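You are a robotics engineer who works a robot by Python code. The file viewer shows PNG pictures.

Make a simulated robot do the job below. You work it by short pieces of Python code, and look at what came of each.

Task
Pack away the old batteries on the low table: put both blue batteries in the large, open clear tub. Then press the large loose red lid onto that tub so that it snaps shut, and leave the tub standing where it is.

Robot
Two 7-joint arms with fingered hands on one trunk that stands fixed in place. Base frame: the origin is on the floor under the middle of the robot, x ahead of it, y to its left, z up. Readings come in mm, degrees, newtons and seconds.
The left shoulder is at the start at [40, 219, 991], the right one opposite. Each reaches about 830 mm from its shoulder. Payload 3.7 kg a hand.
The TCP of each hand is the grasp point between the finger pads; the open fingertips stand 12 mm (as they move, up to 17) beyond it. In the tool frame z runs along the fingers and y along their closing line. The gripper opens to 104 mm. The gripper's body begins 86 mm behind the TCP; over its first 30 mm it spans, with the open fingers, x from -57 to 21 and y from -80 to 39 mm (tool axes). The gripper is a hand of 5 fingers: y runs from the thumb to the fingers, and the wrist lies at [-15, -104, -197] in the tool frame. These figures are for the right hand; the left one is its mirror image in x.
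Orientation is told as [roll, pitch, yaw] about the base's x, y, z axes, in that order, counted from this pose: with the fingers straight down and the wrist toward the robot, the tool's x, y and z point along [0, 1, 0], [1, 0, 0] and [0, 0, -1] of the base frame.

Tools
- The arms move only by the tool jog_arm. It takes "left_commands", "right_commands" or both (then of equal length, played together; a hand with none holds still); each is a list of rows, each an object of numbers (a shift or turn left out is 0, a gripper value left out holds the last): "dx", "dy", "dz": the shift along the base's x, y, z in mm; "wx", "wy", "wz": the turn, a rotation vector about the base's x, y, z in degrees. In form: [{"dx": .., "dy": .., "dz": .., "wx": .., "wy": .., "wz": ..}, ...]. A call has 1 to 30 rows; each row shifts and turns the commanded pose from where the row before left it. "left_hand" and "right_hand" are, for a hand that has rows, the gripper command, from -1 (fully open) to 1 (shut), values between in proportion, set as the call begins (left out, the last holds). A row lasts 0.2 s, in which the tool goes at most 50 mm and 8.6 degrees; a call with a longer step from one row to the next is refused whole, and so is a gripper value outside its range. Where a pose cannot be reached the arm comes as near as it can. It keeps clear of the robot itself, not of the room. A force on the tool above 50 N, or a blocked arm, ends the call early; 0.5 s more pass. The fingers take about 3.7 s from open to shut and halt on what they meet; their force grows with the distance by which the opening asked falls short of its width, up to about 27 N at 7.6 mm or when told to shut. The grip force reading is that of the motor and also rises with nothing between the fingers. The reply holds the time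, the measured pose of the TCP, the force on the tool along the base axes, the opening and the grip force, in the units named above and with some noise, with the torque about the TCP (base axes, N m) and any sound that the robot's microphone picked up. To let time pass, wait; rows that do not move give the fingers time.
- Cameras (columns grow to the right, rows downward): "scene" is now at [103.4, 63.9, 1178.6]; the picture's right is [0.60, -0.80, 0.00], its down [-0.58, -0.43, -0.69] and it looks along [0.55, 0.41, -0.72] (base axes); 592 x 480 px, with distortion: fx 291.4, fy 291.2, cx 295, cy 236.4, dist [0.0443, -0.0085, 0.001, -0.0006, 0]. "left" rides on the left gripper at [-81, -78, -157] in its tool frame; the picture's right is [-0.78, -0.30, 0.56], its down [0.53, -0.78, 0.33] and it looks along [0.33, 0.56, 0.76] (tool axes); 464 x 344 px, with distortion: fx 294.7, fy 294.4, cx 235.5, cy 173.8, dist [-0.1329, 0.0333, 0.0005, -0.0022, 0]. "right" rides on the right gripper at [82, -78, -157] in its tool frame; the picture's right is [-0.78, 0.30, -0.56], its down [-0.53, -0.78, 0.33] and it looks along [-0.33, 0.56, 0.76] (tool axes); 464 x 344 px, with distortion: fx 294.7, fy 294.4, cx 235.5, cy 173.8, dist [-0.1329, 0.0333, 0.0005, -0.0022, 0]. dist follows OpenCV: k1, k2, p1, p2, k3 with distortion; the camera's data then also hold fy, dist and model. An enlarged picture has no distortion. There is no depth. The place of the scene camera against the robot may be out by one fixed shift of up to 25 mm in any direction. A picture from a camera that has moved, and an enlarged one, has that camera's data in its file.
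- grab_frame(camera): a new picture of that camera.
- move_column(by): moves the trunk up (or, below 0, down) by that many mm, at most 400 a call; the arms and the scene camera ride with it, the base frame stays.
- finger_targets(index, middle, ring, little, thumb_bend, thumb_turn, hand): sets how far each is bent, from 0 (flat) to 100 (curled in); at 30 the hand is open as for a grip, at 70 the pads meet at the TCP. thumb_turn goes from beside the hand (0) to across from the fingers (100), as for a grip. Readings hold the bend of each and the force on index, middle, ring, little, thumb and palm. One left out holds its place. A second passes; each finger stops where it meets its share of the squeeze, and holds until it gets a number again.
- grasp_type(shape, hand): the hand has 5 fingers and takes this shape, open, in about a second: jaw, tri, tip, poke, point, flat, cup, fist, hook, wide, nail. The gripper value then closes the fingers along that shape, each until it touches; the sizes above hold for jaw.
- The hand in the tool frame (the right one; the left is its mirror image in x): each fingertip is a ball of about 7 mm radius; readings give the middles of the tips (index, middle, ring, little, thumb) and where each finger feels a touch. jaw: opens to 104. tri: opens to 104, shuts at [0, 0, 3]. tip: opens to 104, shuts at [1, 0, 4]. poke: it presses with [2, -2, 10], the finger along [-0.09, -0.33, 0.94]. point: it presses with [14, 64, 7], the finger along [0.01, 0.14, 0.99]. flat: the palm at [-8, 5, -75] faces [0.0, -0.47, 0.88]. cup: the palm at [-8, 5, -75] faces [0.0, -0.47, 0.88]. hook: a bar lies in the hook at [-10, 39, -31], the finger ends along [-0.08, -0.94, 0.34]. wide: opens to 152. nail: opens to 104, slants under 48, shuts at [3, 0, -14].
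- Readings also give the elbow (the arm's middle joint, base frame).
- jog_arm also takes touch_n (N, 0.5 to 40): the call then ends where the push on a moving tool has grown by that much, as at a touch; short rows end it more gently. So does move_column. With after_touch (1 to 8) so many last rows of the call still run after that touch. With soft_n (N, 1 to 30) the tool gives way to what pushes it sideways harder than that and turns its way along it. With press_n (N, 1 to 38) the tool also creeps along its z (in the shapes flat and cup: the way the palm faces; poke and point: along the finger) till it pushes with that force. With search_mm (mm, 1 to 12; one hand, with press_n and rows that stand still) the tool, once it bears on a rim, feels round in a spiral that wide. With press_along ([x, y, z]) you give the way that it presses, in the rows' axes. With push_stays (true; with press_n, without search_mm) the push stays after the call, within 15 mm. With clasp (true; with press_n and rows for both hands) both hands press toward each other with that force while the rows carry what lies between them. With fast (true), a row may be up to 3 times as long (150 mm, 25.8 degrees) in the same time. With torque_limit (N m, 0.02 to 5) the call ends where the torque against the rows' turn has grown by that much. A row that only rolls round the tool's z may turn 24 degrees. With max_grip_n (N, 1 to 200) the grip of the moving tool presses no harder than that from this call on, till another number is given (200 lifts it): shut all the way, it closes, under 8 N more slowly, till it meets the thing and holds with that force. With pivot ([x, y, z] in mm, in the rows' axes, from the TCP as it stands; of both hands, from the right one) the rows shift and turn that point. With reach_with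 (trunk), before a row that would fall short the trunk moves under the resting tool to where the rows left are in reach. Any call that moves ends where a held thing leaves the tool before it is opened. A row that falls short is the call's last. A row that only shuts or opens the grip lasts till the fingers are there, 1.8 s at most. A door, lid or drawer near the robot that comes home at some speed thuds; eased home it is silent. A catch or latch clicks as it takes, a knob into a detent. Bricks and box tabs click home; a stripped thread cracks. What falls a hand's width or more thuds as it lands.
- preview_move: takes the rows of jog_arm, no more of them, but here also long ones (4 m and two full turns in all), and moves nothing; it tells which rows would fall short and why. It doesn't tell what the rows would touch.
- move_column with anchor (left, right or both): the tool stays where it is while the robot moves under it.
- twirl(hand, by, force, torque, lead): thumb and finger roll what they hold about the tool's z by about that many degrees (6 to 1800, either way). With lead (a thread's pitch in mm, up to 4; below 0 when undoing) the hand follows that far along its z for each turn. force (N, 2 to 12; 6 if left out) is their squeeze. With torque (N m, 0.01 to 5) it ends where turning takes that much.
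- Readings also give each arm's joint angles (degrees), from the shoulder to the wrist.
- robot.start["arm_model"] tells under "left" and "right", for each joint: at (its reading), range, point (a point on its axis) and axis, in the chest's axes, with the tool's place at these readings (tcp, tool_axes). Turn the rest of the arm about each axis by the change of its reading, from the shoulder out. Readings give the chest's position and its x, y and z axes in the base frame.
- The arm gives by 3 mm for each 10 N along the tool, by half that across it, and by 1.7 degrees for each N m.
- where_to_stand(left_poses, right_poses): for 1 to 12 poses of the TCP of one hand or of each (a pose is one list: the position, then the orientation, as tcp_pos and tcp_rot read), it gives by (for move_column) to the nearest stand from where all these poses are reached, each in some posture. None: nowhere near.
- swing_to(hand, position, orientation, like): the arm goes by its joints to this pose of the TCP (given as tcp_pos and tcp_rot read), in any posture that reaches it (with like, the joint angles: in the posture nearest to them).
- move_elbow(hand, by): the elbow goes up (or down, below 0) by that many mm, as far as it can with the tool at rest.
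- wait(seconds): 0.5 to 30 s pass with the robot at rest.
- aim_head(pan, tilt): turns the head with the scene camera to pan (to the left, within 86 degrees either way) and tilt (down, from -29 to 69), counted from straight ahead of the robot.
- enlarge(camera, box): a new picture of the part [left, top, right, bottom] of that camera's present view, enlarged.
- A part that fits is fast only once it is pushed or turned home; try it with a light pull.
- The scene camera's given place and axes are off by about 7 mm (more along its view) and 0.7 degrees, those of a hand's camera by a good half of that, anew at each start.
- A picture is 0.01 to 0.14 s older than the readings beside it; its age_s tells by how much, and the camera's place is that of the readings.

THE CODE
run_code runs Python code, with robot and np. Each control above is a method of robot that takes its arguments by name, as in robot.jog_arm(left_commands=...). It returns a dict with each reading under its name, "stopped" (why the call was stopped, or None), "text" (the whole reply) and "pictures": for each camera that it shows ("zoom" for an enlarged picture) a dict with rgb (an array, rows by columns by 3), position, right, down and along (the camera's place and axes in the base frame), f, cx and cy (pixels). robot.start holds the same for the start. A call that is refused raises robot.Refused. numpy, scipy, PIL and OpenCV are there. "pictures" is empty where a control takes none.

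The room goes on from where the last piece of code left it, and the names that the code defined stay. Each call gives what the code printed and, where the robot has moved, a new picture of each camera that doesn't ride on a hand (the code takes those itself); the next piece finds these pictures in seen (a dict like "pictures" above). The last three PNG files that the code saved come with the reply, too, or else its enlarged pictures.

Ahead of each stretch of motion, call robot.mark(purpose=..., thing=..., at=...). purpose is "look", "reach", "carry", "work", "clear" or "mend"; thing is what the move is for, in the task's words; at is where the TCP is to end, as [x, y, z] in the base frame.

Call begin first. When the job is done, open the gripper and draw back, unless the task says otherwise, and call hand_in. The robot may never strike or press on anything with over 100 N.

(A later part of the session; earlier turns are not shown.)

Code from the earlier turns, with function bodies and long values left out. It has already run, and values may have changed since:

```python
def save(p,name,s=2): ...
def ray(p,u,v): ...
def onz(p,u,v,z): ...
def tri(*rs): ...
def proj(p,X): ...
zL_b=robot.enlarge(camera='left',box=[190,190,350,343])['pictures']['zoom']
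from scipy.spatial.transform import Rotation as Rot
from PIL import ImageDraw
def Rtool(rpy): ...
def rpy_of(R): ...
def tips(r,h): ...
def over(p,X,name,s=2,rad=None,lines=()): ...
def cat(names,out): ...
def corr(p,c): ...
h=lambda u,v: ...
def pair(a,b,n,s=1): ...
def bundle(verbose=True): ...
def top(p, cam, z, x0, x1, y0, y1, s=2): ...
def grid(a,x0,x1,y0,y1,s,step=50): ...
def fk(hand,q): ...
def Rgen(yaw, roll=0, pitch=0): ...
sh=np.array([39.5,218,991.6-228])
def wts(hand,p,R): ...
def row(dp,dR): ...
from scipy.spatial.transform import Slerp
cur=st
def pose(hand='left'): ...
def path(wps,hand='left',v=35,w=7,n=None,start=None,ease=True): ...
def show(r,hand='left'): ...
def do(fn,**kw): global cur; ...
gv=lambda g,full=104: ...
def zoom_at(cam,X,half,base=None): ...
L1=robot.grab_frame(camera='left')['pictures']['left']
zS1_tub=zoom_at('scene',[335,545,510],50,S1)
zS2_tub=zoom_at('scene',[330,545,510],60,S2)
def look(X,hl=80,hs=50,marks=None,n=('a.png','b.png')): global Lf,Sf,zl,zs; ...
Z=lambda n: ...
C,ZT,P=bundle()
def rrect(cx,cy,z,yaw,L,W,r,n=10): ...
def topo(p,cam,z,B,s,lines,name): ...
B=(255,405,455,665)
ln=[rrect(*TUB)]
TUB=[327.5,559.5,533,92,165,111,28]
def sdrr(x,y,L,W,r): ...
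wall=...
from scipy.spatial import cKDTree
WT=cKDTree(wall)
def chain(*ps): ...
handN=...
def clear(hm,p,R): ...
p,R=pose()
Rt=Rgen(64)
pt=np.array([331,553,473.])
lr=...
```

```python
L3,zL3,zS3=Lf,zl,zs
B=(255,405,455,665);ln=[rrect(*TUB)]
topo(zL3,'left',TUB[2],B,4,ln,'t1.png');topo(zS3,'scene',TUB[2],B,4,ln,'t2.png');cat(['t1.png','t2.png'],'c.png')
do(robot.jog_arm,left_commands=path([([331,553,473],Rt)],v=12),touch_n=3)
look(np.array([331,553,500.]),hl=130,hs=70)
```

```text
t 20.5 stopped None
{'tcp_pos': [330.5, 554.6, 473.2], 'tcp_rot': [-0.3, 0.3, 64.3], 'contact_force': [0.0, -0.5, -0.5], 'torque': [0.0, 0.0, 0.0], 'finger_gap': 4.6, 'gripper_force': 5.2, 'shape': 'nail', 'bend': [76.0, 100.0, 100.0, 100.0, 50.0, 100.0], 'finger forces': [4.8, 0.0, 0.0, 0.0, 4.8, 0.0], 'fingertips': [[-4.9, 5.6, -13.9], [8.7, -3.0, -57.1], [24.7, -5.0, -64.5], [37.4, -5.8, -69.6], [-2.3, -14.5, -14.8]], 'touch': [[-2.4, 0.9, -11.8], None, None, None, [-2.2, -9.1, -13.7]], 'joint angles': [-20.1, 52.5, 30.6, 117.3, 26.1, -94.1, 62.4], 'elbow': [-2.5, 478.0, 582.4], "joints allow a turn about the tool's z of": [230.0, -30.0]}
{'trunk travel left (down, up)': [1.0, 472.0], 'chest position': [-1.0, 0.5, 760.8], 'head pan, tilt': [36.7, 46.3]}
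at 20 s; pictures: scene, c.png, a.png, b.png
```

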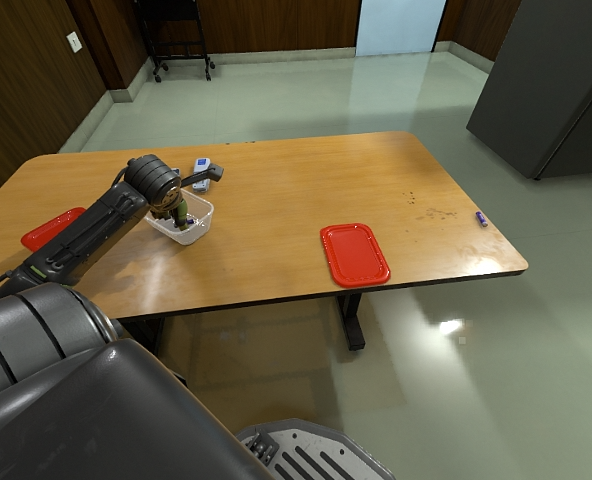

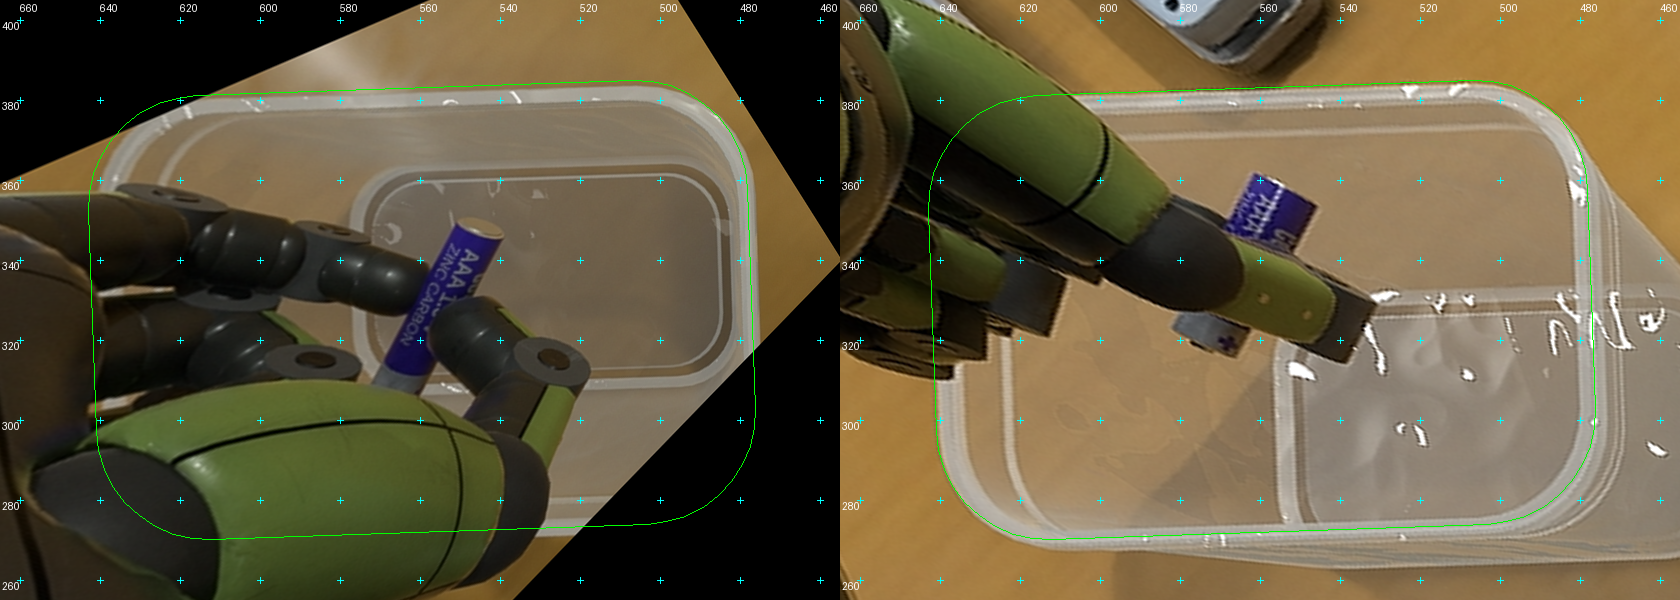

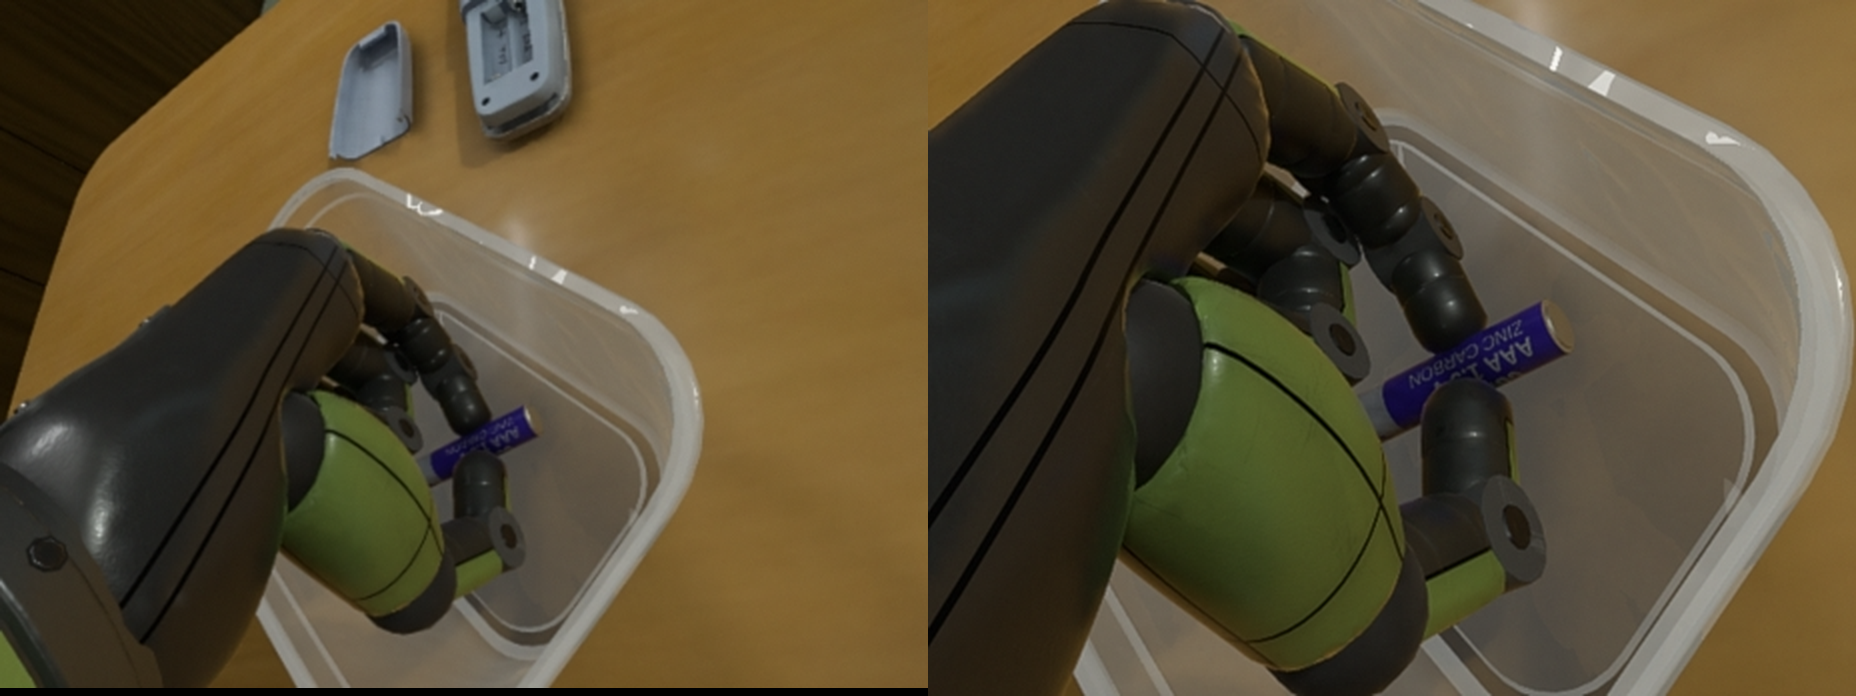

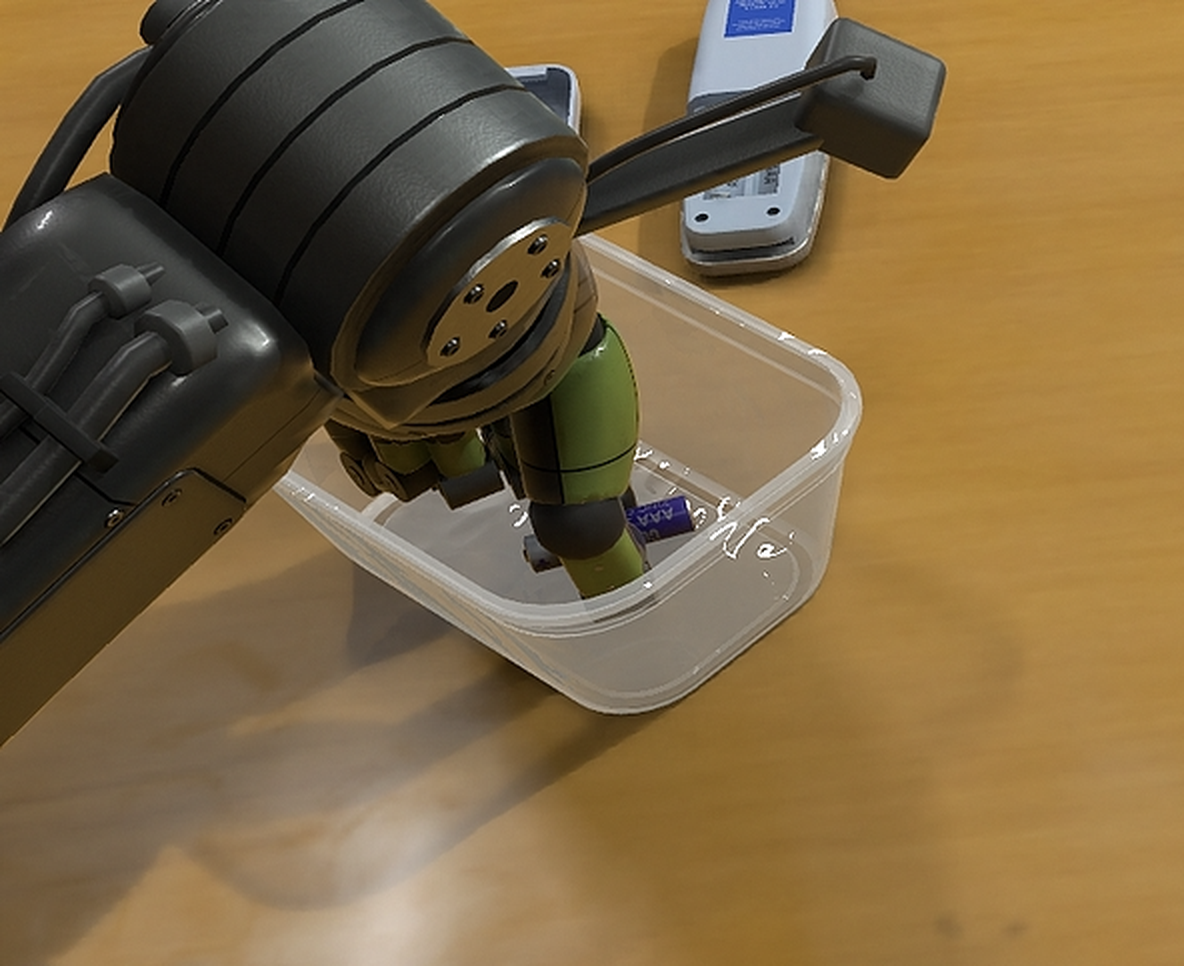

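```python
L4,zL4,zS4=Lf,zl,zs
robot.mark(purpose='clear',thing='near blue battery in the large clear tub',at=[335,548,575])
do(robot.jog_arm,left_commands=Z(1),left_hand=gv(18))
do(robot.jog_arm,left_commands=path([([331,553,530],Rt),([335,548,575],Rt)],v=22))
look(np.array([331,553,500.]),hl=130,hs=70)
B2=(P['b2a']+P['b2b'])/2
for ro,pi in [(35,0),(38,0),(40,0),(42,0),(42,3),(45,0)]:
    R2=Rgen(-56,ro,pi);p2=B2+[0,0,1]-R2@[-1,0,4]
    print(ro,pi,np.linalg.norm(p2+R2@[15,-104,-197]-sh),robot.preview_move(left_commands=path([(p2+[0,0,60],R2),(p2,R2)]))['text'])
```

```text
t 21.8 stopped None
{'tcp_pos': [331.1, 553.8, 472.1], 'tcp_rot': [-0.3, 0.3, 64.2], 'contact_force': [0.3, -0.3, -0.4], 'mean force': [0.2, 0.09, 0.17], 'torque': [-0.03, -0.01, -0.02], 'finger_gap': 18.1, 'gripper_force': 0.0, 'shape': 'nail', 'bend': [72.0, 94.0, 97.0, 98.0, 50.0, 100.0], 'finger forces': [0.0, 0.0, 0.1, 0.0, 0.0, 0.0], 'fingertips': [[-2.7, 15.9, -13.3], [8.5, -4.1, -48.0], [24.8, -8.1, -57.7], [36.1, -9.3, -64.1], [-2.8, -17.8, -15.7]], 'joint angles': [-20.1, 52.5, 30.5, 117.4, 26.0, -94.0, 62.5], 'elbow': [-2.5, 478.0, 582.4], "joints allow a turn about the tool's z of": [230.0, -30.0]}
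{'trunk travel left (down, up)': [1.0, 472.0], 'chest position': [-1.0, 0.5, 760.8], 'head pan, tilt': [36.7, 46.3]}
t 23.7 stopped None
{'tcp_pos': [334.7, 547.9, 575.1], 'tcp_rot': [0.1, 0.1, 64.1], 'contact_force': [0.0, 1.0, -0.5], 'torque': [0.04, 0.02, -0.02], 'finger_gap': 17.4, 'gripper_force': 0.1, 'shape': 'nail', 'bend': [72.0, 93.0, 95.0, 96.0, 50.0, 100.0], 'finger forces': [0.0, 0.0, 0.1, 0.0, 0.0, 0.0], 'fingertips': [[-2.7, 15.9, -13.3], [7.8, -3.8, -47.2], [25.2, -6.9, -55.2], [36.6, -8.0, -62.3], [-2.8, -17.8, -15.7]], 'joint angles': [-14.6, 63.8, 36.8, 120.5, 38.1, -107.3, 63.6], 'elbow': [20.8, 509.3, 633.2], "joints allow a turn about the tool's z of": [230.0, -30.0]}
{'trunk travel left (down, up)': [1.0, 472.0], 'chest position': [-0.2, -0.4, 761.8], 'head pan, tilt': [36.7, 46.3]}
35 0 611.4633803347078 every row is in reach
left fingertips at the last pose, as now bent (base frame): [[755.0, -13.0, 494.0], [735.0, -2.0, 528.0], [741.0, 5.0, 544.0], [745.0, 9.0, 557.0], [736.0, 14.0, 496.0]]
38 0 607.073930037658 every row is in reach
left fingertips at the last pose, as now bent (base frame): [[755.0, -13.0, 493.0], [733.0, -4.0, 527.0], [739.0, 4.0, 544.0], [742.0, 7.0, 557.0], [735.0, 13.0, 495.0]]
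40 0 604.3822693632836 every row is in reach
left fingertips at the last pose, as now bent (base frame): [[754.0, -14.0, 493.0], [732.0, -4.0, 526.0], [737.0, 3.0, 543.0], [740.0, 6.0, 556.0], [735.0, 13.0, 495.0]]
42 0 601.8851705959519 every row is in reach
left fingertips at the last pose, as now bent (base frame): [[754.0, -14.0, 493.0], [731.0, -5.0, 525.0], [735.0, 1.0, 543.0], [738.0, 4.0, 556.0], [734.0, 13.0, 494.0]]
42 3 596.6420273392032 every row is in reach
left fingertips at the last pose, as now bent (base frame): [[754.0, -13.0, 493.0], [729.0, -3.0, 525.0], [733.0, 4.0, 542.0], [736.0, 8.0, 555.0], [734.0, 13.0, 493.0]]
45 0 598.5162376200129 every row is in reach
left fingertips at the last pose, as now bent (base frame): [[753.0, -14.0, 492.0], [729.0, -7.0, 524.0], [732.0, -1.0, 541.0], [735.0, 2.0, 555.0], [734.0, 12.0, 493.0]]
at 24 s; pictures: scene, a.png, b.png
```

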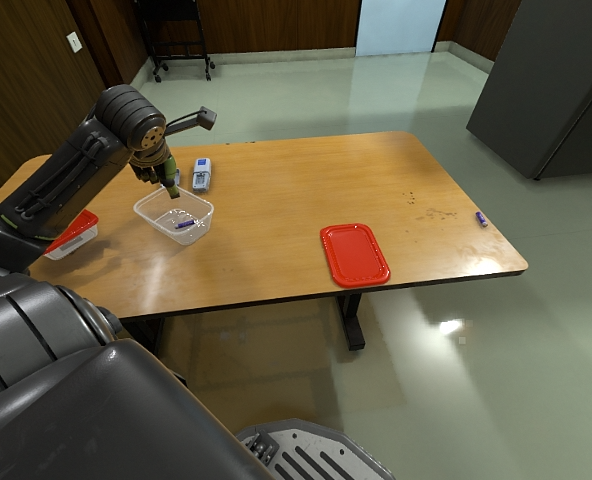

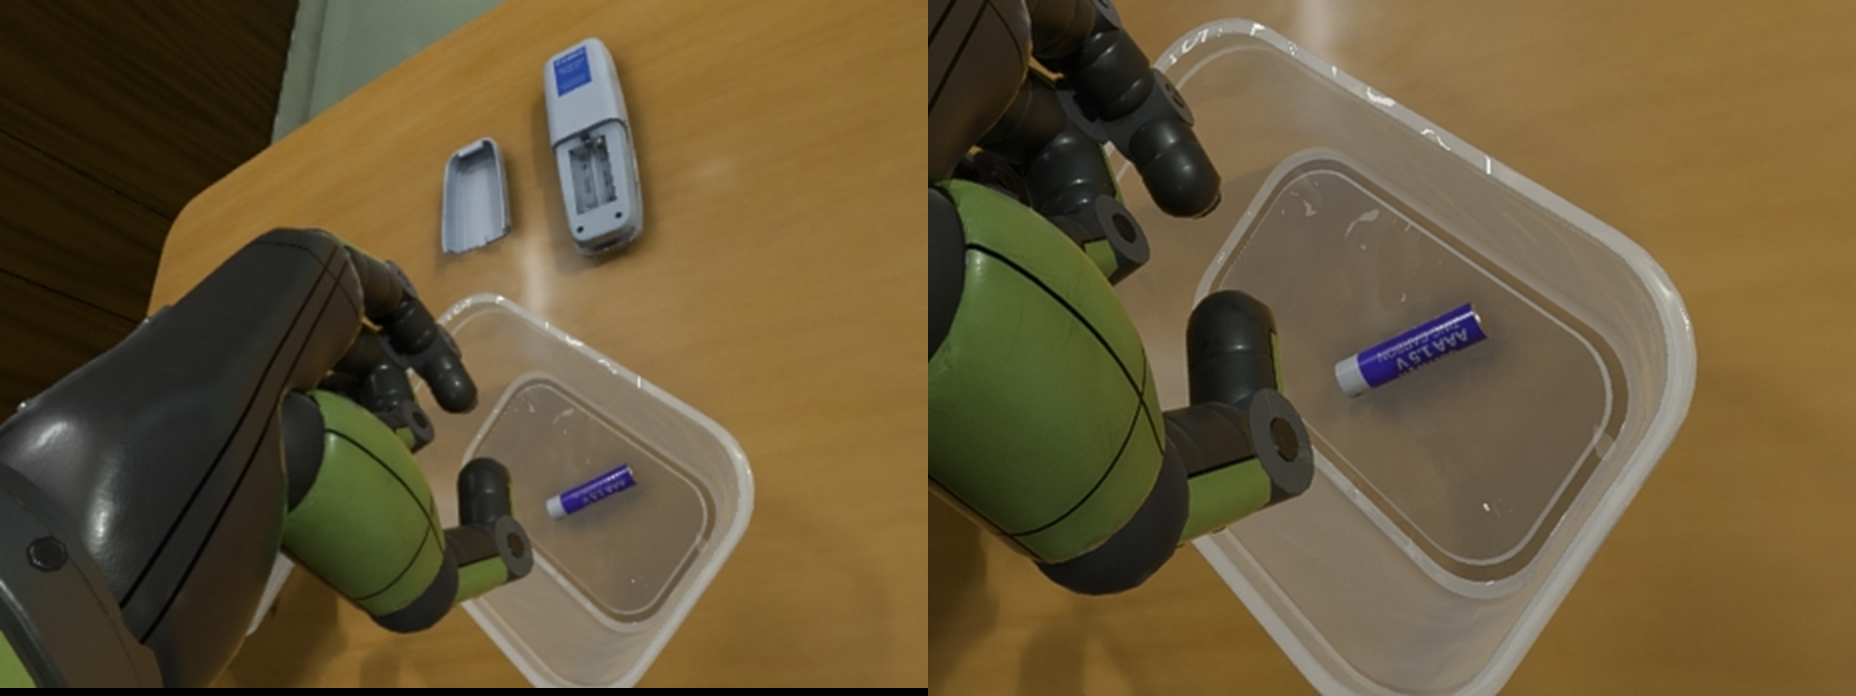

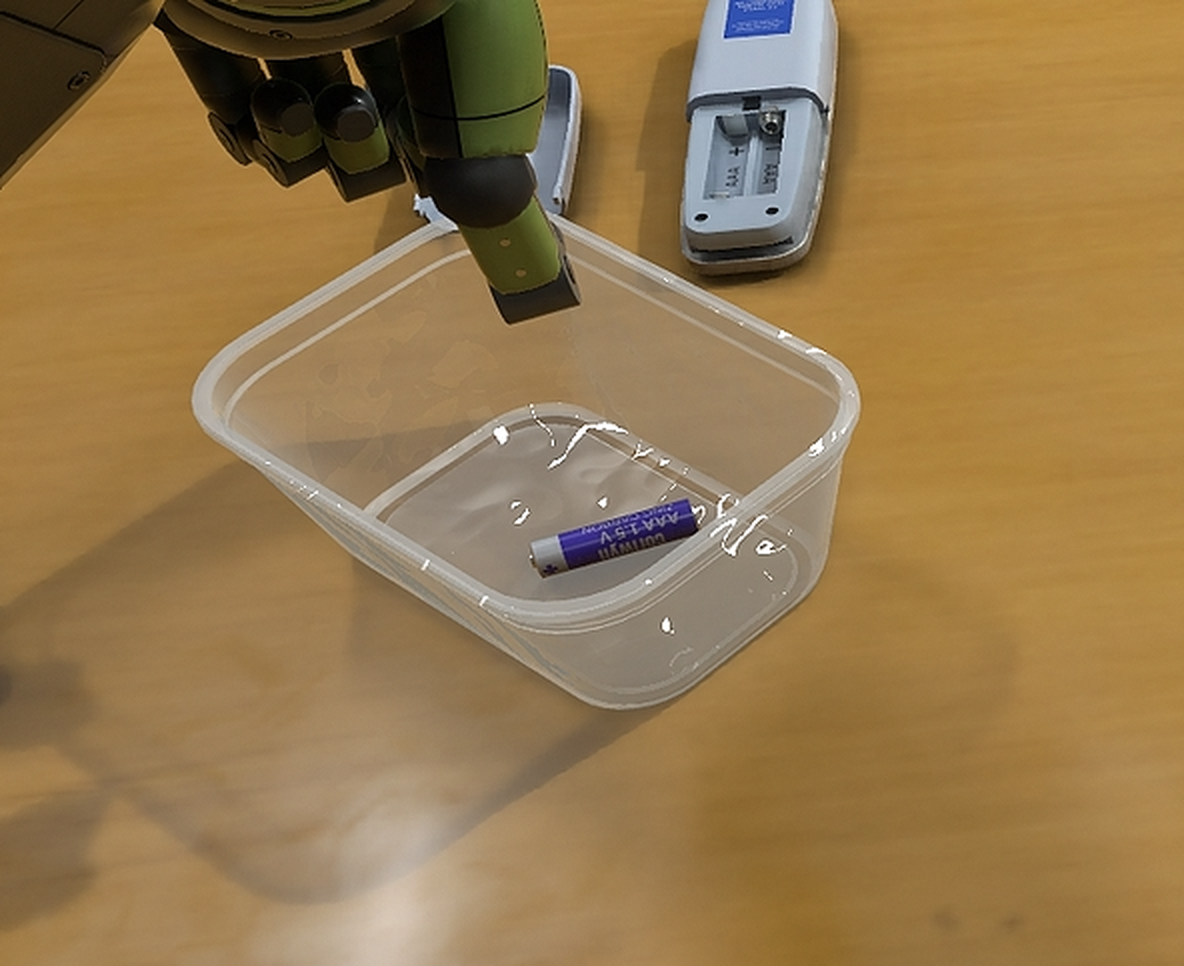

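```python
L5,zL5,zS5=Lf,zl,zs
R2=Rgen(-56,42,2);p2=B2+[0,0,2]-R2@[-1,0,4]
robot.mark(purpose='reach',thing='far blue battery',at=list(map(float,p2)))
do(robot.grasp_type,shape='tip',hand='left')
p,R=pose();Rm=Slerp([0,1],Rot.from_matrix([R,R2]))
lr=path([([560,290,600],Rm(0.5).as_matrix()),(p2+[-3,0,45],R2)],v=38,w=7)
pv=robot.preview_move(left_commands=lr)['text'];print(len(lr),pv)
assert pv.startswith('every row')
do(robot.jog_arm,left_commands=lr,left_hand=gv(23))
look(B2+[0,0,20],hl=90,hs=60,marks=np.vstack([tips(cur,'left')[[0,4]],P['b2a'],P['b2b']]))
print(tips(cur,'left'))
```

```text
t 24.6 stopped None
{'tcp_pos': [334.8, 548.0, 575.2], 'tcp_rot': [0.0, 0.1, 64.1], 'contact_force': [-1.0, -0.4, 0.3], 'torque': [0.01, -0.06, 0.02], 'finger_gap': 93.8, 'gripper_force': 0.0, 'shape': 'tip', 'bend': [31.0, 93.0, 95.0, 96.0, 33.0, 97.0], 'finger forces': [0.0, 0.0, 0.0, 0.0, 0.0, 0.0], 'fingertips': [[-1.1, 58.3, 1.8], [7.8, -3.8, -47.2], [25.2, -6.9, -55.2], [36.6, -8.0, -62.3], [-1.5, -58.1, 1.8]], 'joint angles': [-14.6, 63.8, 36.8, 120.5, 38.1, -107.3, 63.5], 'elbow': [20.8, 509.3, 633.2]}
{'trunk travel left (down, up)': [1.0, 472.0], 'chest position': [-0.2, -0.4, 761.9], 'head pan, tilt': [36.7, 46.3]}
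21 every row is in reach
left fingertips at the last pose, as now bent (base frame): [[783.0, -43.0, 531.0], [726.0, -4.0, 571.0], [730.0, 3.0, 588.0], [733.0, 6.0, 601.0], [719.0, 54.0, 526.0]]
t 30.2 stopped None
{'tcp_pos': [751.3, 4.1, 531.1], 'tcp_rot': [42.1, -2.1, -56.3], 'contact_force': [-0.1, 1.0, 1.0], 'torque': [0.01, -0.01, 0.01], 'finger_gap': 24.9, 'gripper_force': 0.1, 'shape': 'tip', 'bend': [61.0, 93.0, 95.0, 96.0, 61.0, 100.0], 'finger forces': [0.1, 0.1, 0.0, 0.0, 0.1, 0.1], 'fingertips': [[-0.2, 18.1, 4.4], [7.8, -3.8, -47.2], [25.2, -6.9, -55.2], [36.5, -7.8, -60.5], [0.7, -20.7, 3.2]], 'joint angles': [72.6, -1.1, -63.4, 41.4, 32.2, -43.3, -22.1], 'elbow': [344.2, 193.7, 676.3], "joints allow a turn about the tool's z of": [20.0, -70.0]}
{'trunk travel left (down, up)': [1.0, 472.0], 'chest position': [0.7, -1.6, 761.7], 'head pan, tilt': [36.7, 46.3]}
[[763.7  -9.5 528.4]
 [726.9  -5.9 571.2]
 [731.1   1.4 588.7]
 [734.4   5.2 600.1]
 [742.1  22.7 528.4]]
at 30 s; pictures: scene, a.png, b.png
```

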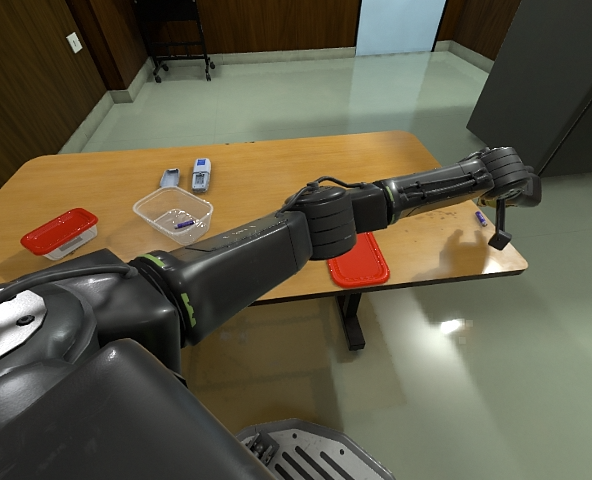

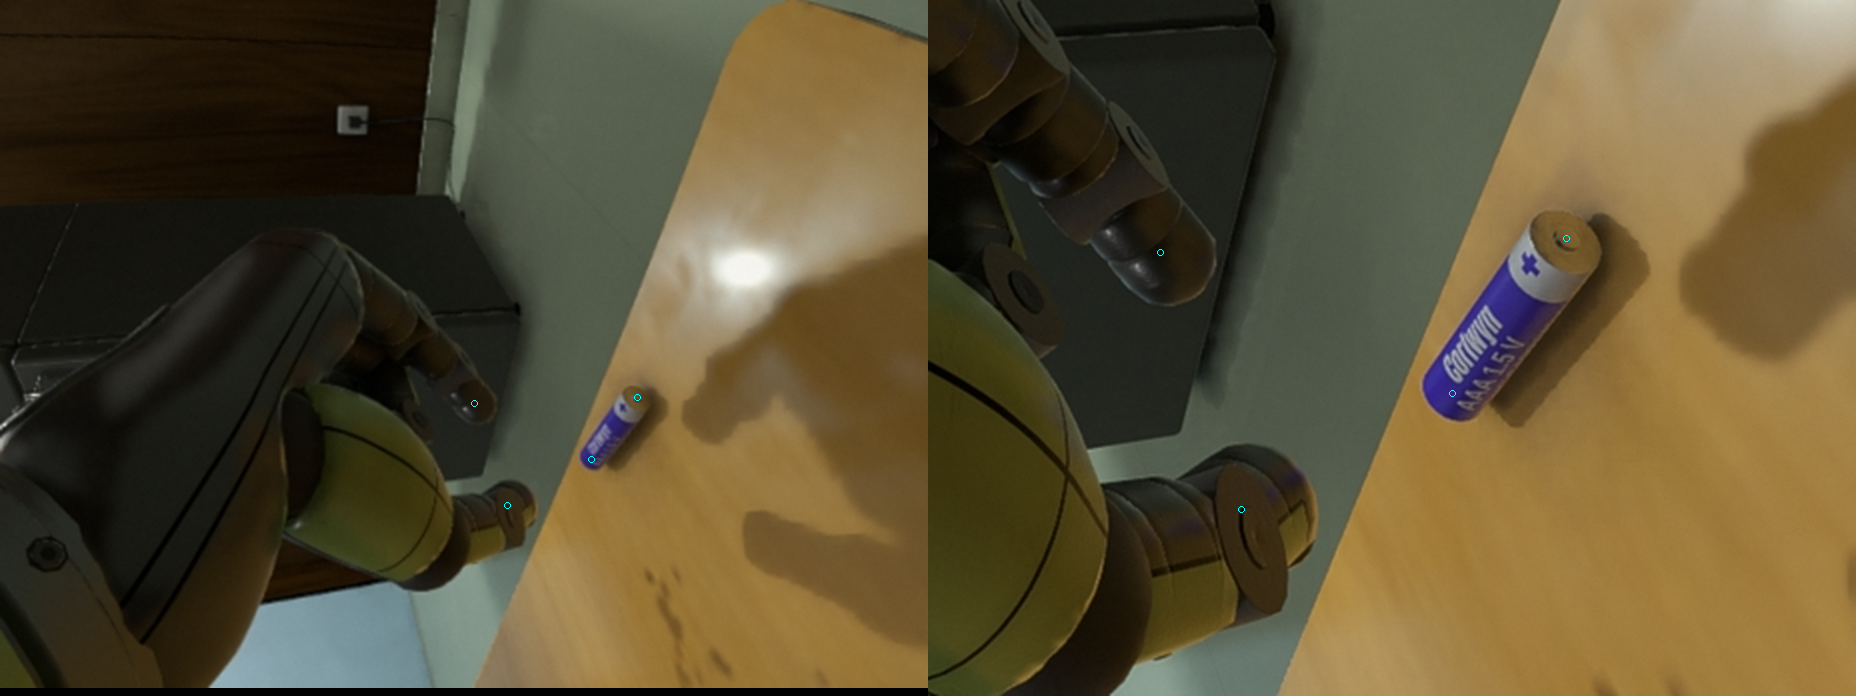

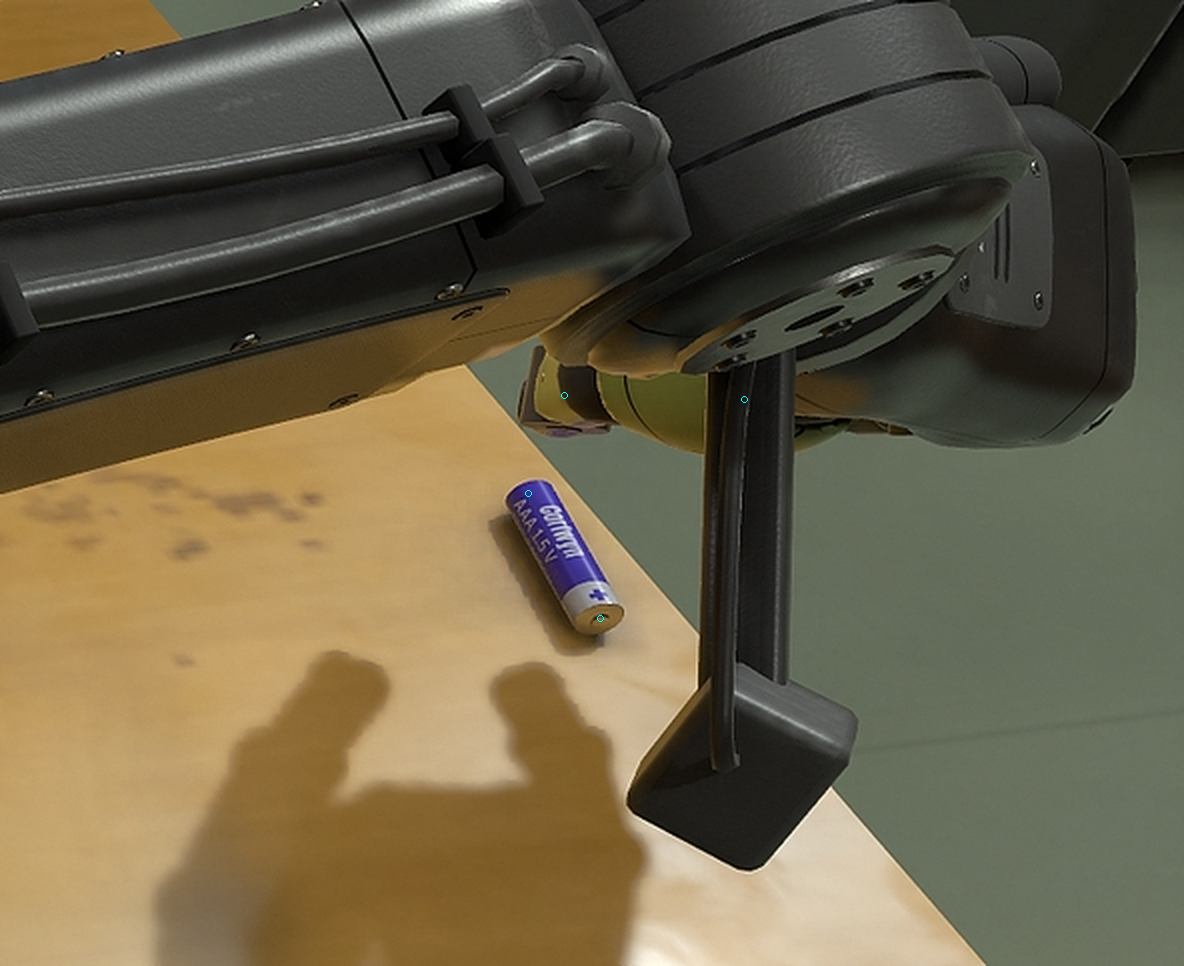

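```python
L6,zL6=Lf,zl
p,R=pose();mid=tips(cur,'left')[[0,4]].mean(0)
d=np.array([B2[0],B2[1],484.])-mid;print(B2,d)
lr=path([(p+d*[1,1,.5],R),(p+d,R)],v=12)
print(robot.preview_move(left_commands=lr)['text'])
do(robot.jog_arm,left_commands=lr,touch_n=3)
look(B2+[0,0,5],hl=70,hs=60,marks=np.vstack([tips(cur,'left')[[0,4]],P['b2a'],P['b2b']]))
print(tips(cur,'left'))
```

```text
[755.5   6.  479.6] [  2.6  -0.6 -44.4]
every row is in reach
left fingertips at the last pose, as now bent (base frame): [[765.0, -9.0, 484.0], [729.0, -5.0, 526.0], [733.0, 2.0, 543.0], [735.0, 6.0, 555.0], [744.0, 22.0, 483.0]]
t 32.5 stopped None
{'tcp_pos': [753.2, 4.7, 485.3], 'tcp_rot': [42.1, -2.1, -56.2], 'contact_force': [-0.8, 0.2, 0.7], 'torque': [0.05, -0.01, 0.0], 'finger_gap': 24.8, 'gripper_force': 0.0, 'shape': 'tip', 'bend': [61.0, 93.0, 95.0, 96.0, 61.0, 100.0], 'finger forces': [0.0, 0.0, 0.0, 0.1, 1.1, 0.0], 'fingertips': [[-0.2, 18.1, 4.4], [7.8, -3.8, -47.2], [25.2, -6.9, -55.2], [36.5, -7.8, -60.5], [0.7, -20.7, 3.2]], 'touch': [None, None, None, None, [-2.6, -23.7, 12.7]], 'joint angles': [73.4, -2.8, -76.5, 33.7, 38.9, -34.1, -17.2], 'elbow': [344.0, 184.7, 678.1], "joints allow a turn about the tool's z of": [0.0, -60.0]}
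{'trunk travel left (down, up)': [1.0, 472.0], 'chest position': [0.6, 0.0, 762.9], 'head pan, tilt': [36.7, 46.3]}
[[765.7  -8.9 482.6]
 [728.8  -5.3 525.4]
 [733.    2.  542.9]
 [736.2   5.8 554.3]
 [743.9  23.3 482.6]]
at 32 s; pictures: scene, a.png, b.png
```

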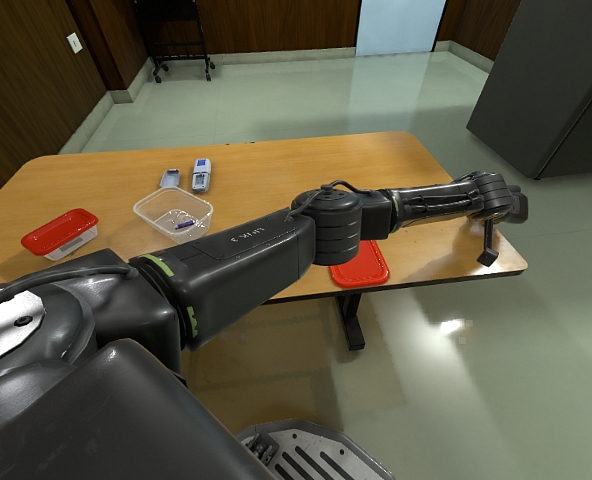

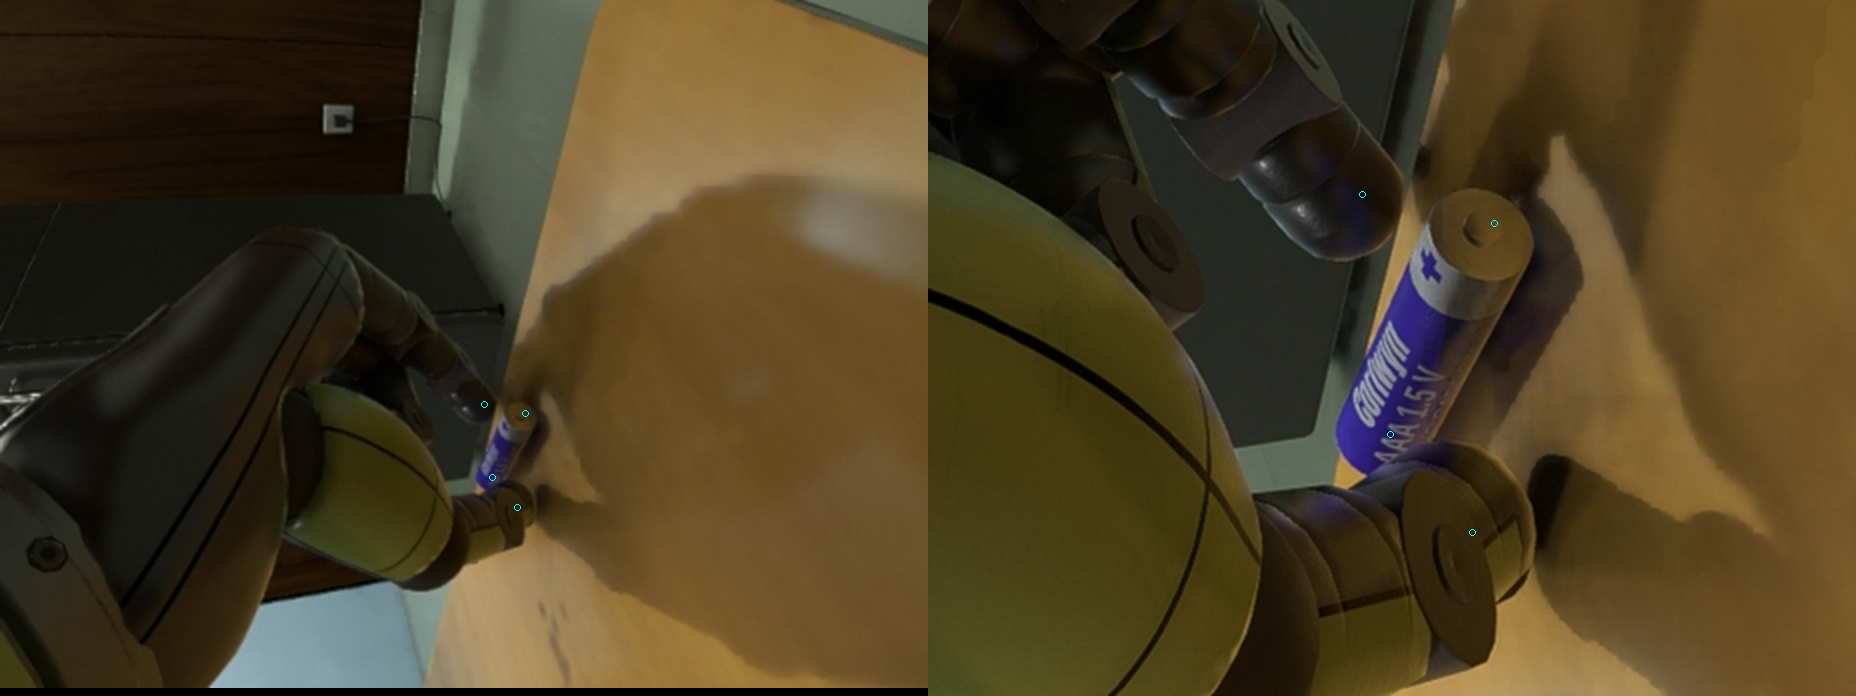

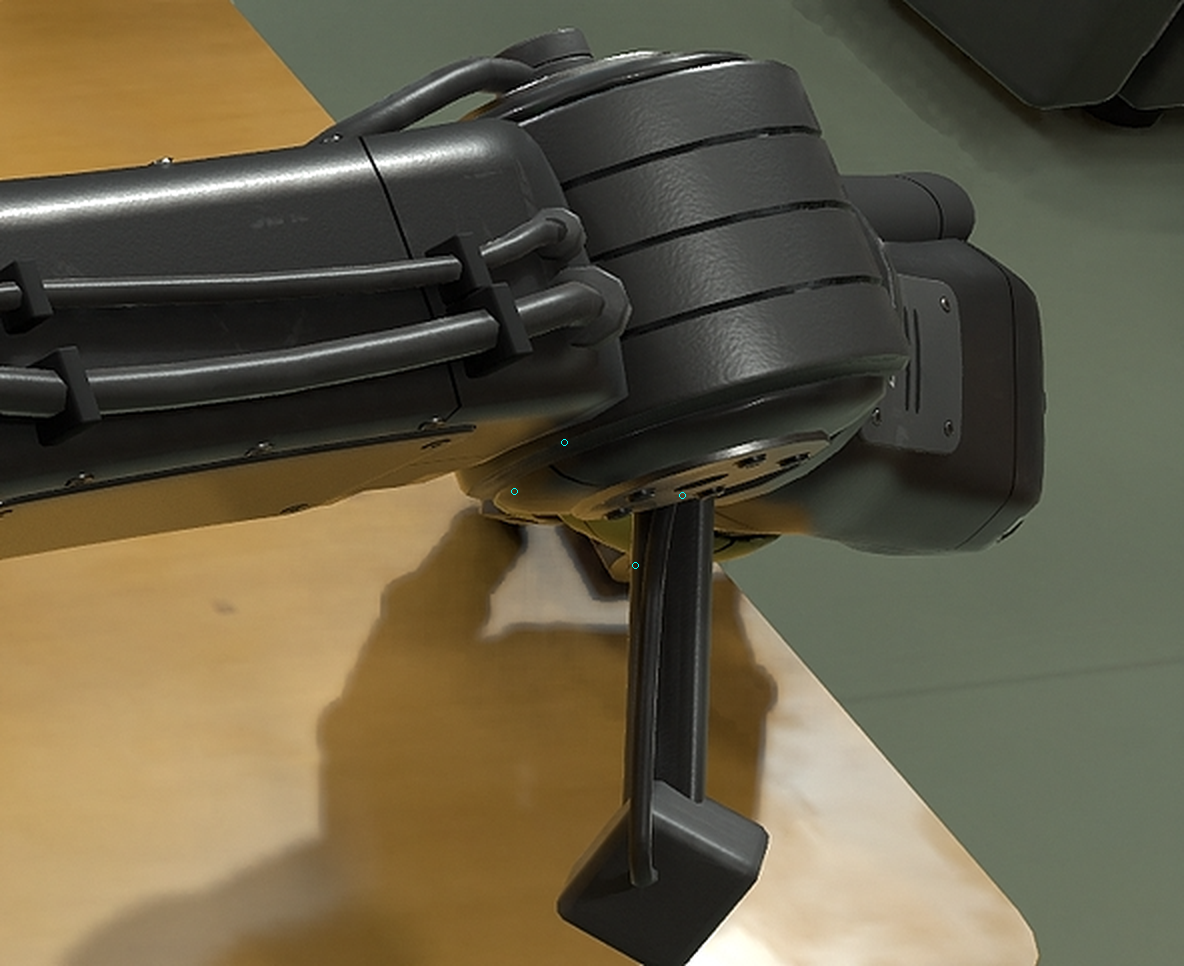

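```python
do(robot.jog_arm,left_commands=Z(5),press_n=2,press_along=[0,0,-1],left_hand=1,max_grip_n=5)
look(B2+[0,0,5],hl=70,hs=60,marks=np.vstack([tips(cur,'left')[[0,4]],P['b2a'],P['b2b']]))
print(tips(cur,'left'))
p,R=pose();print([None if t is None else p+R@t for t in cur.get('left_touch',[])])
```

```text
t 35.0 stopped None
{'tcp_pos': [752.9, 4.5, 485.1], 'tcp_rot': [42.1, -2.1, -56.3], 'contact_force': [1.3, -0.2, 2.4], 'mean force': [0.4, -0.13, 2.43], 'torque': [0.02, -0.02, -0.01], 'finger_gap': 3.6, 'gripper_force': 4.9, 'shape': 'tip', 'bend': [67.0, 100.0, 100.0, 100.0, 68.0, 100.0], 'finger forces': [5.3, 0.1, 0.1, 0.0, 4.5, 0.1], 'fingertips': [[-1.1, 9.9, 4.1], [7.7, -3.6, -56.8], [24.9, -5.6, -63.2], [36.0, -5.6, -69.1], [1.1, -10.3, 2.3]], 'touch': [[-2.2, 5.0, 4.9], None, None, None, [-1.2, -4.9, 5.2]], 'joint angles': [73.4, -2.8, -76.3, 33.9, 38.7, -34.2, -17.1], 'elbow': [341.5, 185.5, 677.4], "joints allow a turn about the tool's z of": [0.0, -60.0]}
{'trunk travel left (down, up)': [1.0, 472.0], 'chest position': [0.6, 0.0, 762.8], 'head pan, tilt': [36.7, 46.3]}
[[760.1  -2.8 481.7]
 [723.   -9.  532.2]
 [728.6  -2.2 548.4]
 [731.9   0.6 560.3]
 [749.2  14.3 483.8]]
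[array([757.2,   1.1, 480.2]), None, None, None, array([752.4,   9.9, 480.3])]
at 35 s; pictures: scene, a.png, b.png
```

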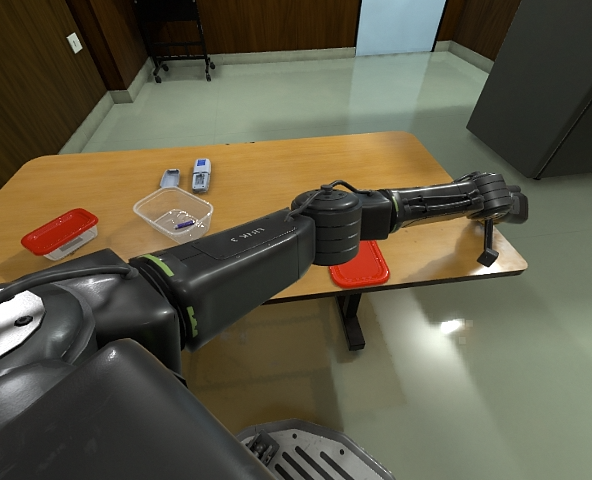

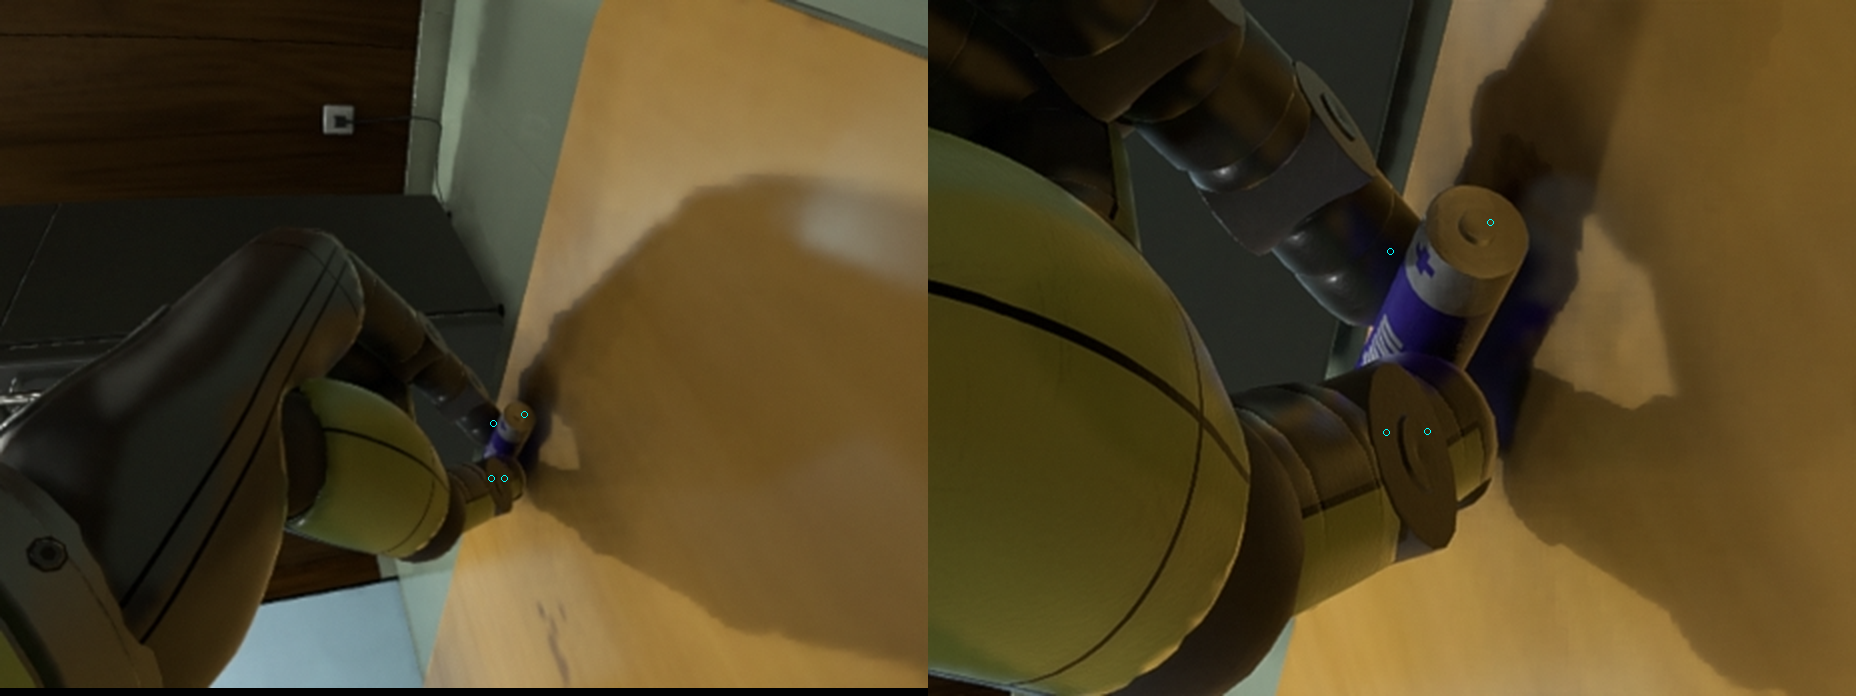

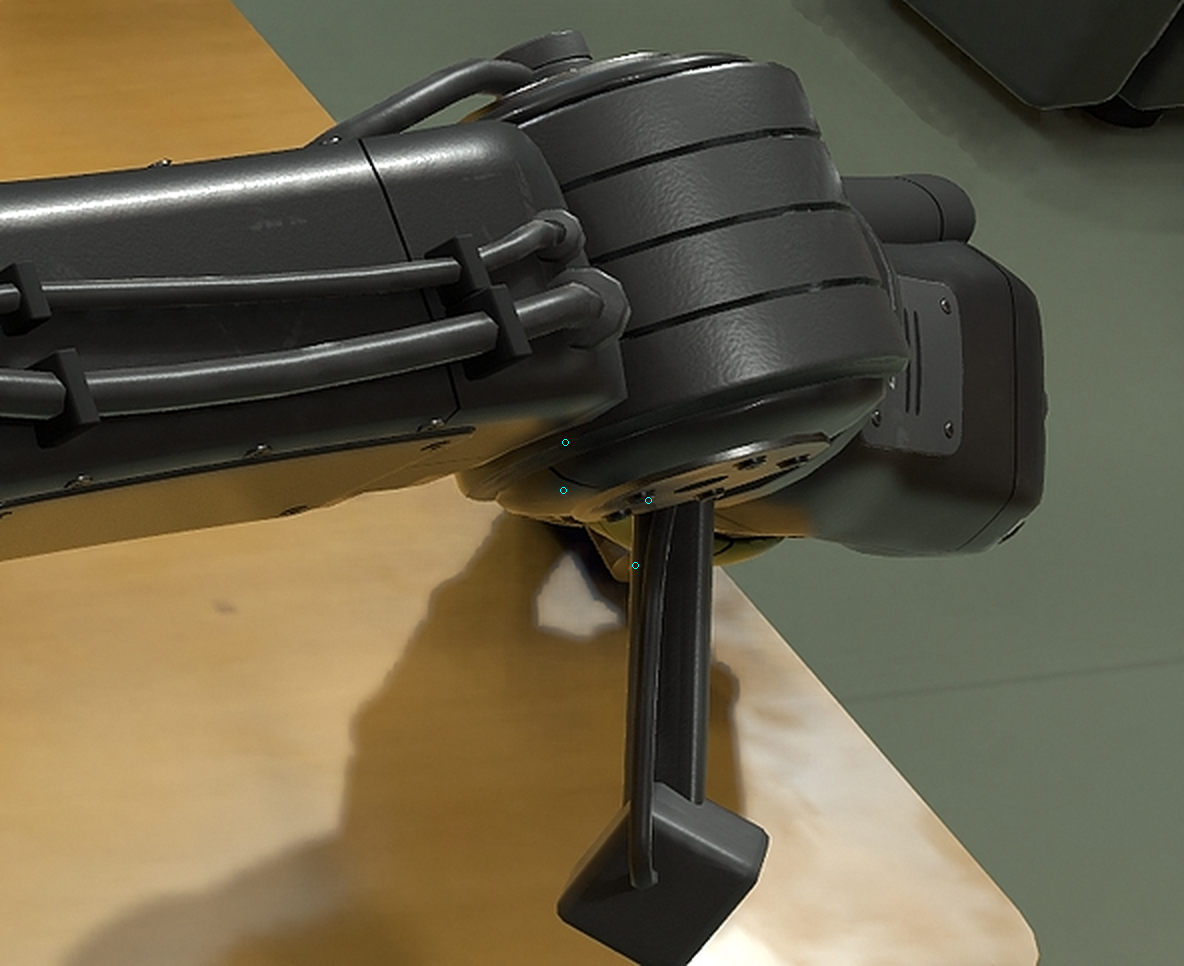

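```python
robot.mark(purpose='carry',thing='far blue battery into the large clear tub',at=[332,588,492])
lr=[{'dz':3.},{'dz':4.,'dx':-1.,'dy':1.},{'dz':3.,'dx':-4.,'dy':5.},{'dz':2.,'dx':-8.,'dy':10.},{'dz':3.,'dx':-11.,'dy':14.},{'dz':5.,'dx':-12.,'dy':16.},{'dz':6.,'dx':-10.,'dy':13.},{'dz':4.,'dx':-5.,'dy':7.}]
zprev=zl
do(robot.jog_arm,left_commands=lr)
p,R=pose()
look(p,hl=70,hs=60)
print(tips(cur,'left'));print([None if t is None else p+R@t for t in cur.get('left_touch',[])])
```

```text
t 36.6 stopped stopped in row 7 (left hand): the held thing left the tool; the commanded pose is now the measured one
{'tcp_pos': [708.1, 61.5, 511.1], 'tcp_rot': [42.1, -2.3, -56.2], 'contact_force': [-0.9, 0.3, 0.5], 'torque': [0.03, 0.02, -0.01], 'finger_gap': 0.0, 'gripper_force': 4.9, 'shape': 'tip', 'bend': [67.0, 94.0, 96.0, 97.0, 70.0, 100.0], 'finger forces': [0.0, 0.0, 0.1, 0.0, 0.0, 0.0], 'fingertips': [[-0.3, 6.2, 4.9], [9.0, -3.9, -49.1], [25.0, -7.6, -56.9], [36.8, -7.7, -63.0], [0.5, -7.3, 3.0]], 'joint angles': [72.0, 16.6, -77.4, 66.2, 33.5, -45.4, -6.3], 'elbow': [335.6, 292.5, 673.6], "joints allow a turn about the tool's z of": [50.0, -110.0]}
{'trunk travel left (down, up)': [-1.0, 471.0], 'chest position': [1.7, -0.1, 763.5], 'head pan, tilt': [36.8, 46.3], 'stopped in row 7 (left hand)': 'the held thing left the tool; the commanded pose is now the measured one'}
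[[714.2  57.9 507.5]
 [683.2  51.6 553.4]
 [686.3  58.9 569.7]
 [689.8  62.  582.1]
 [706.1  68.8 508.9]]
[]
at 37 s; pictures: scene, a.png, b.png
```

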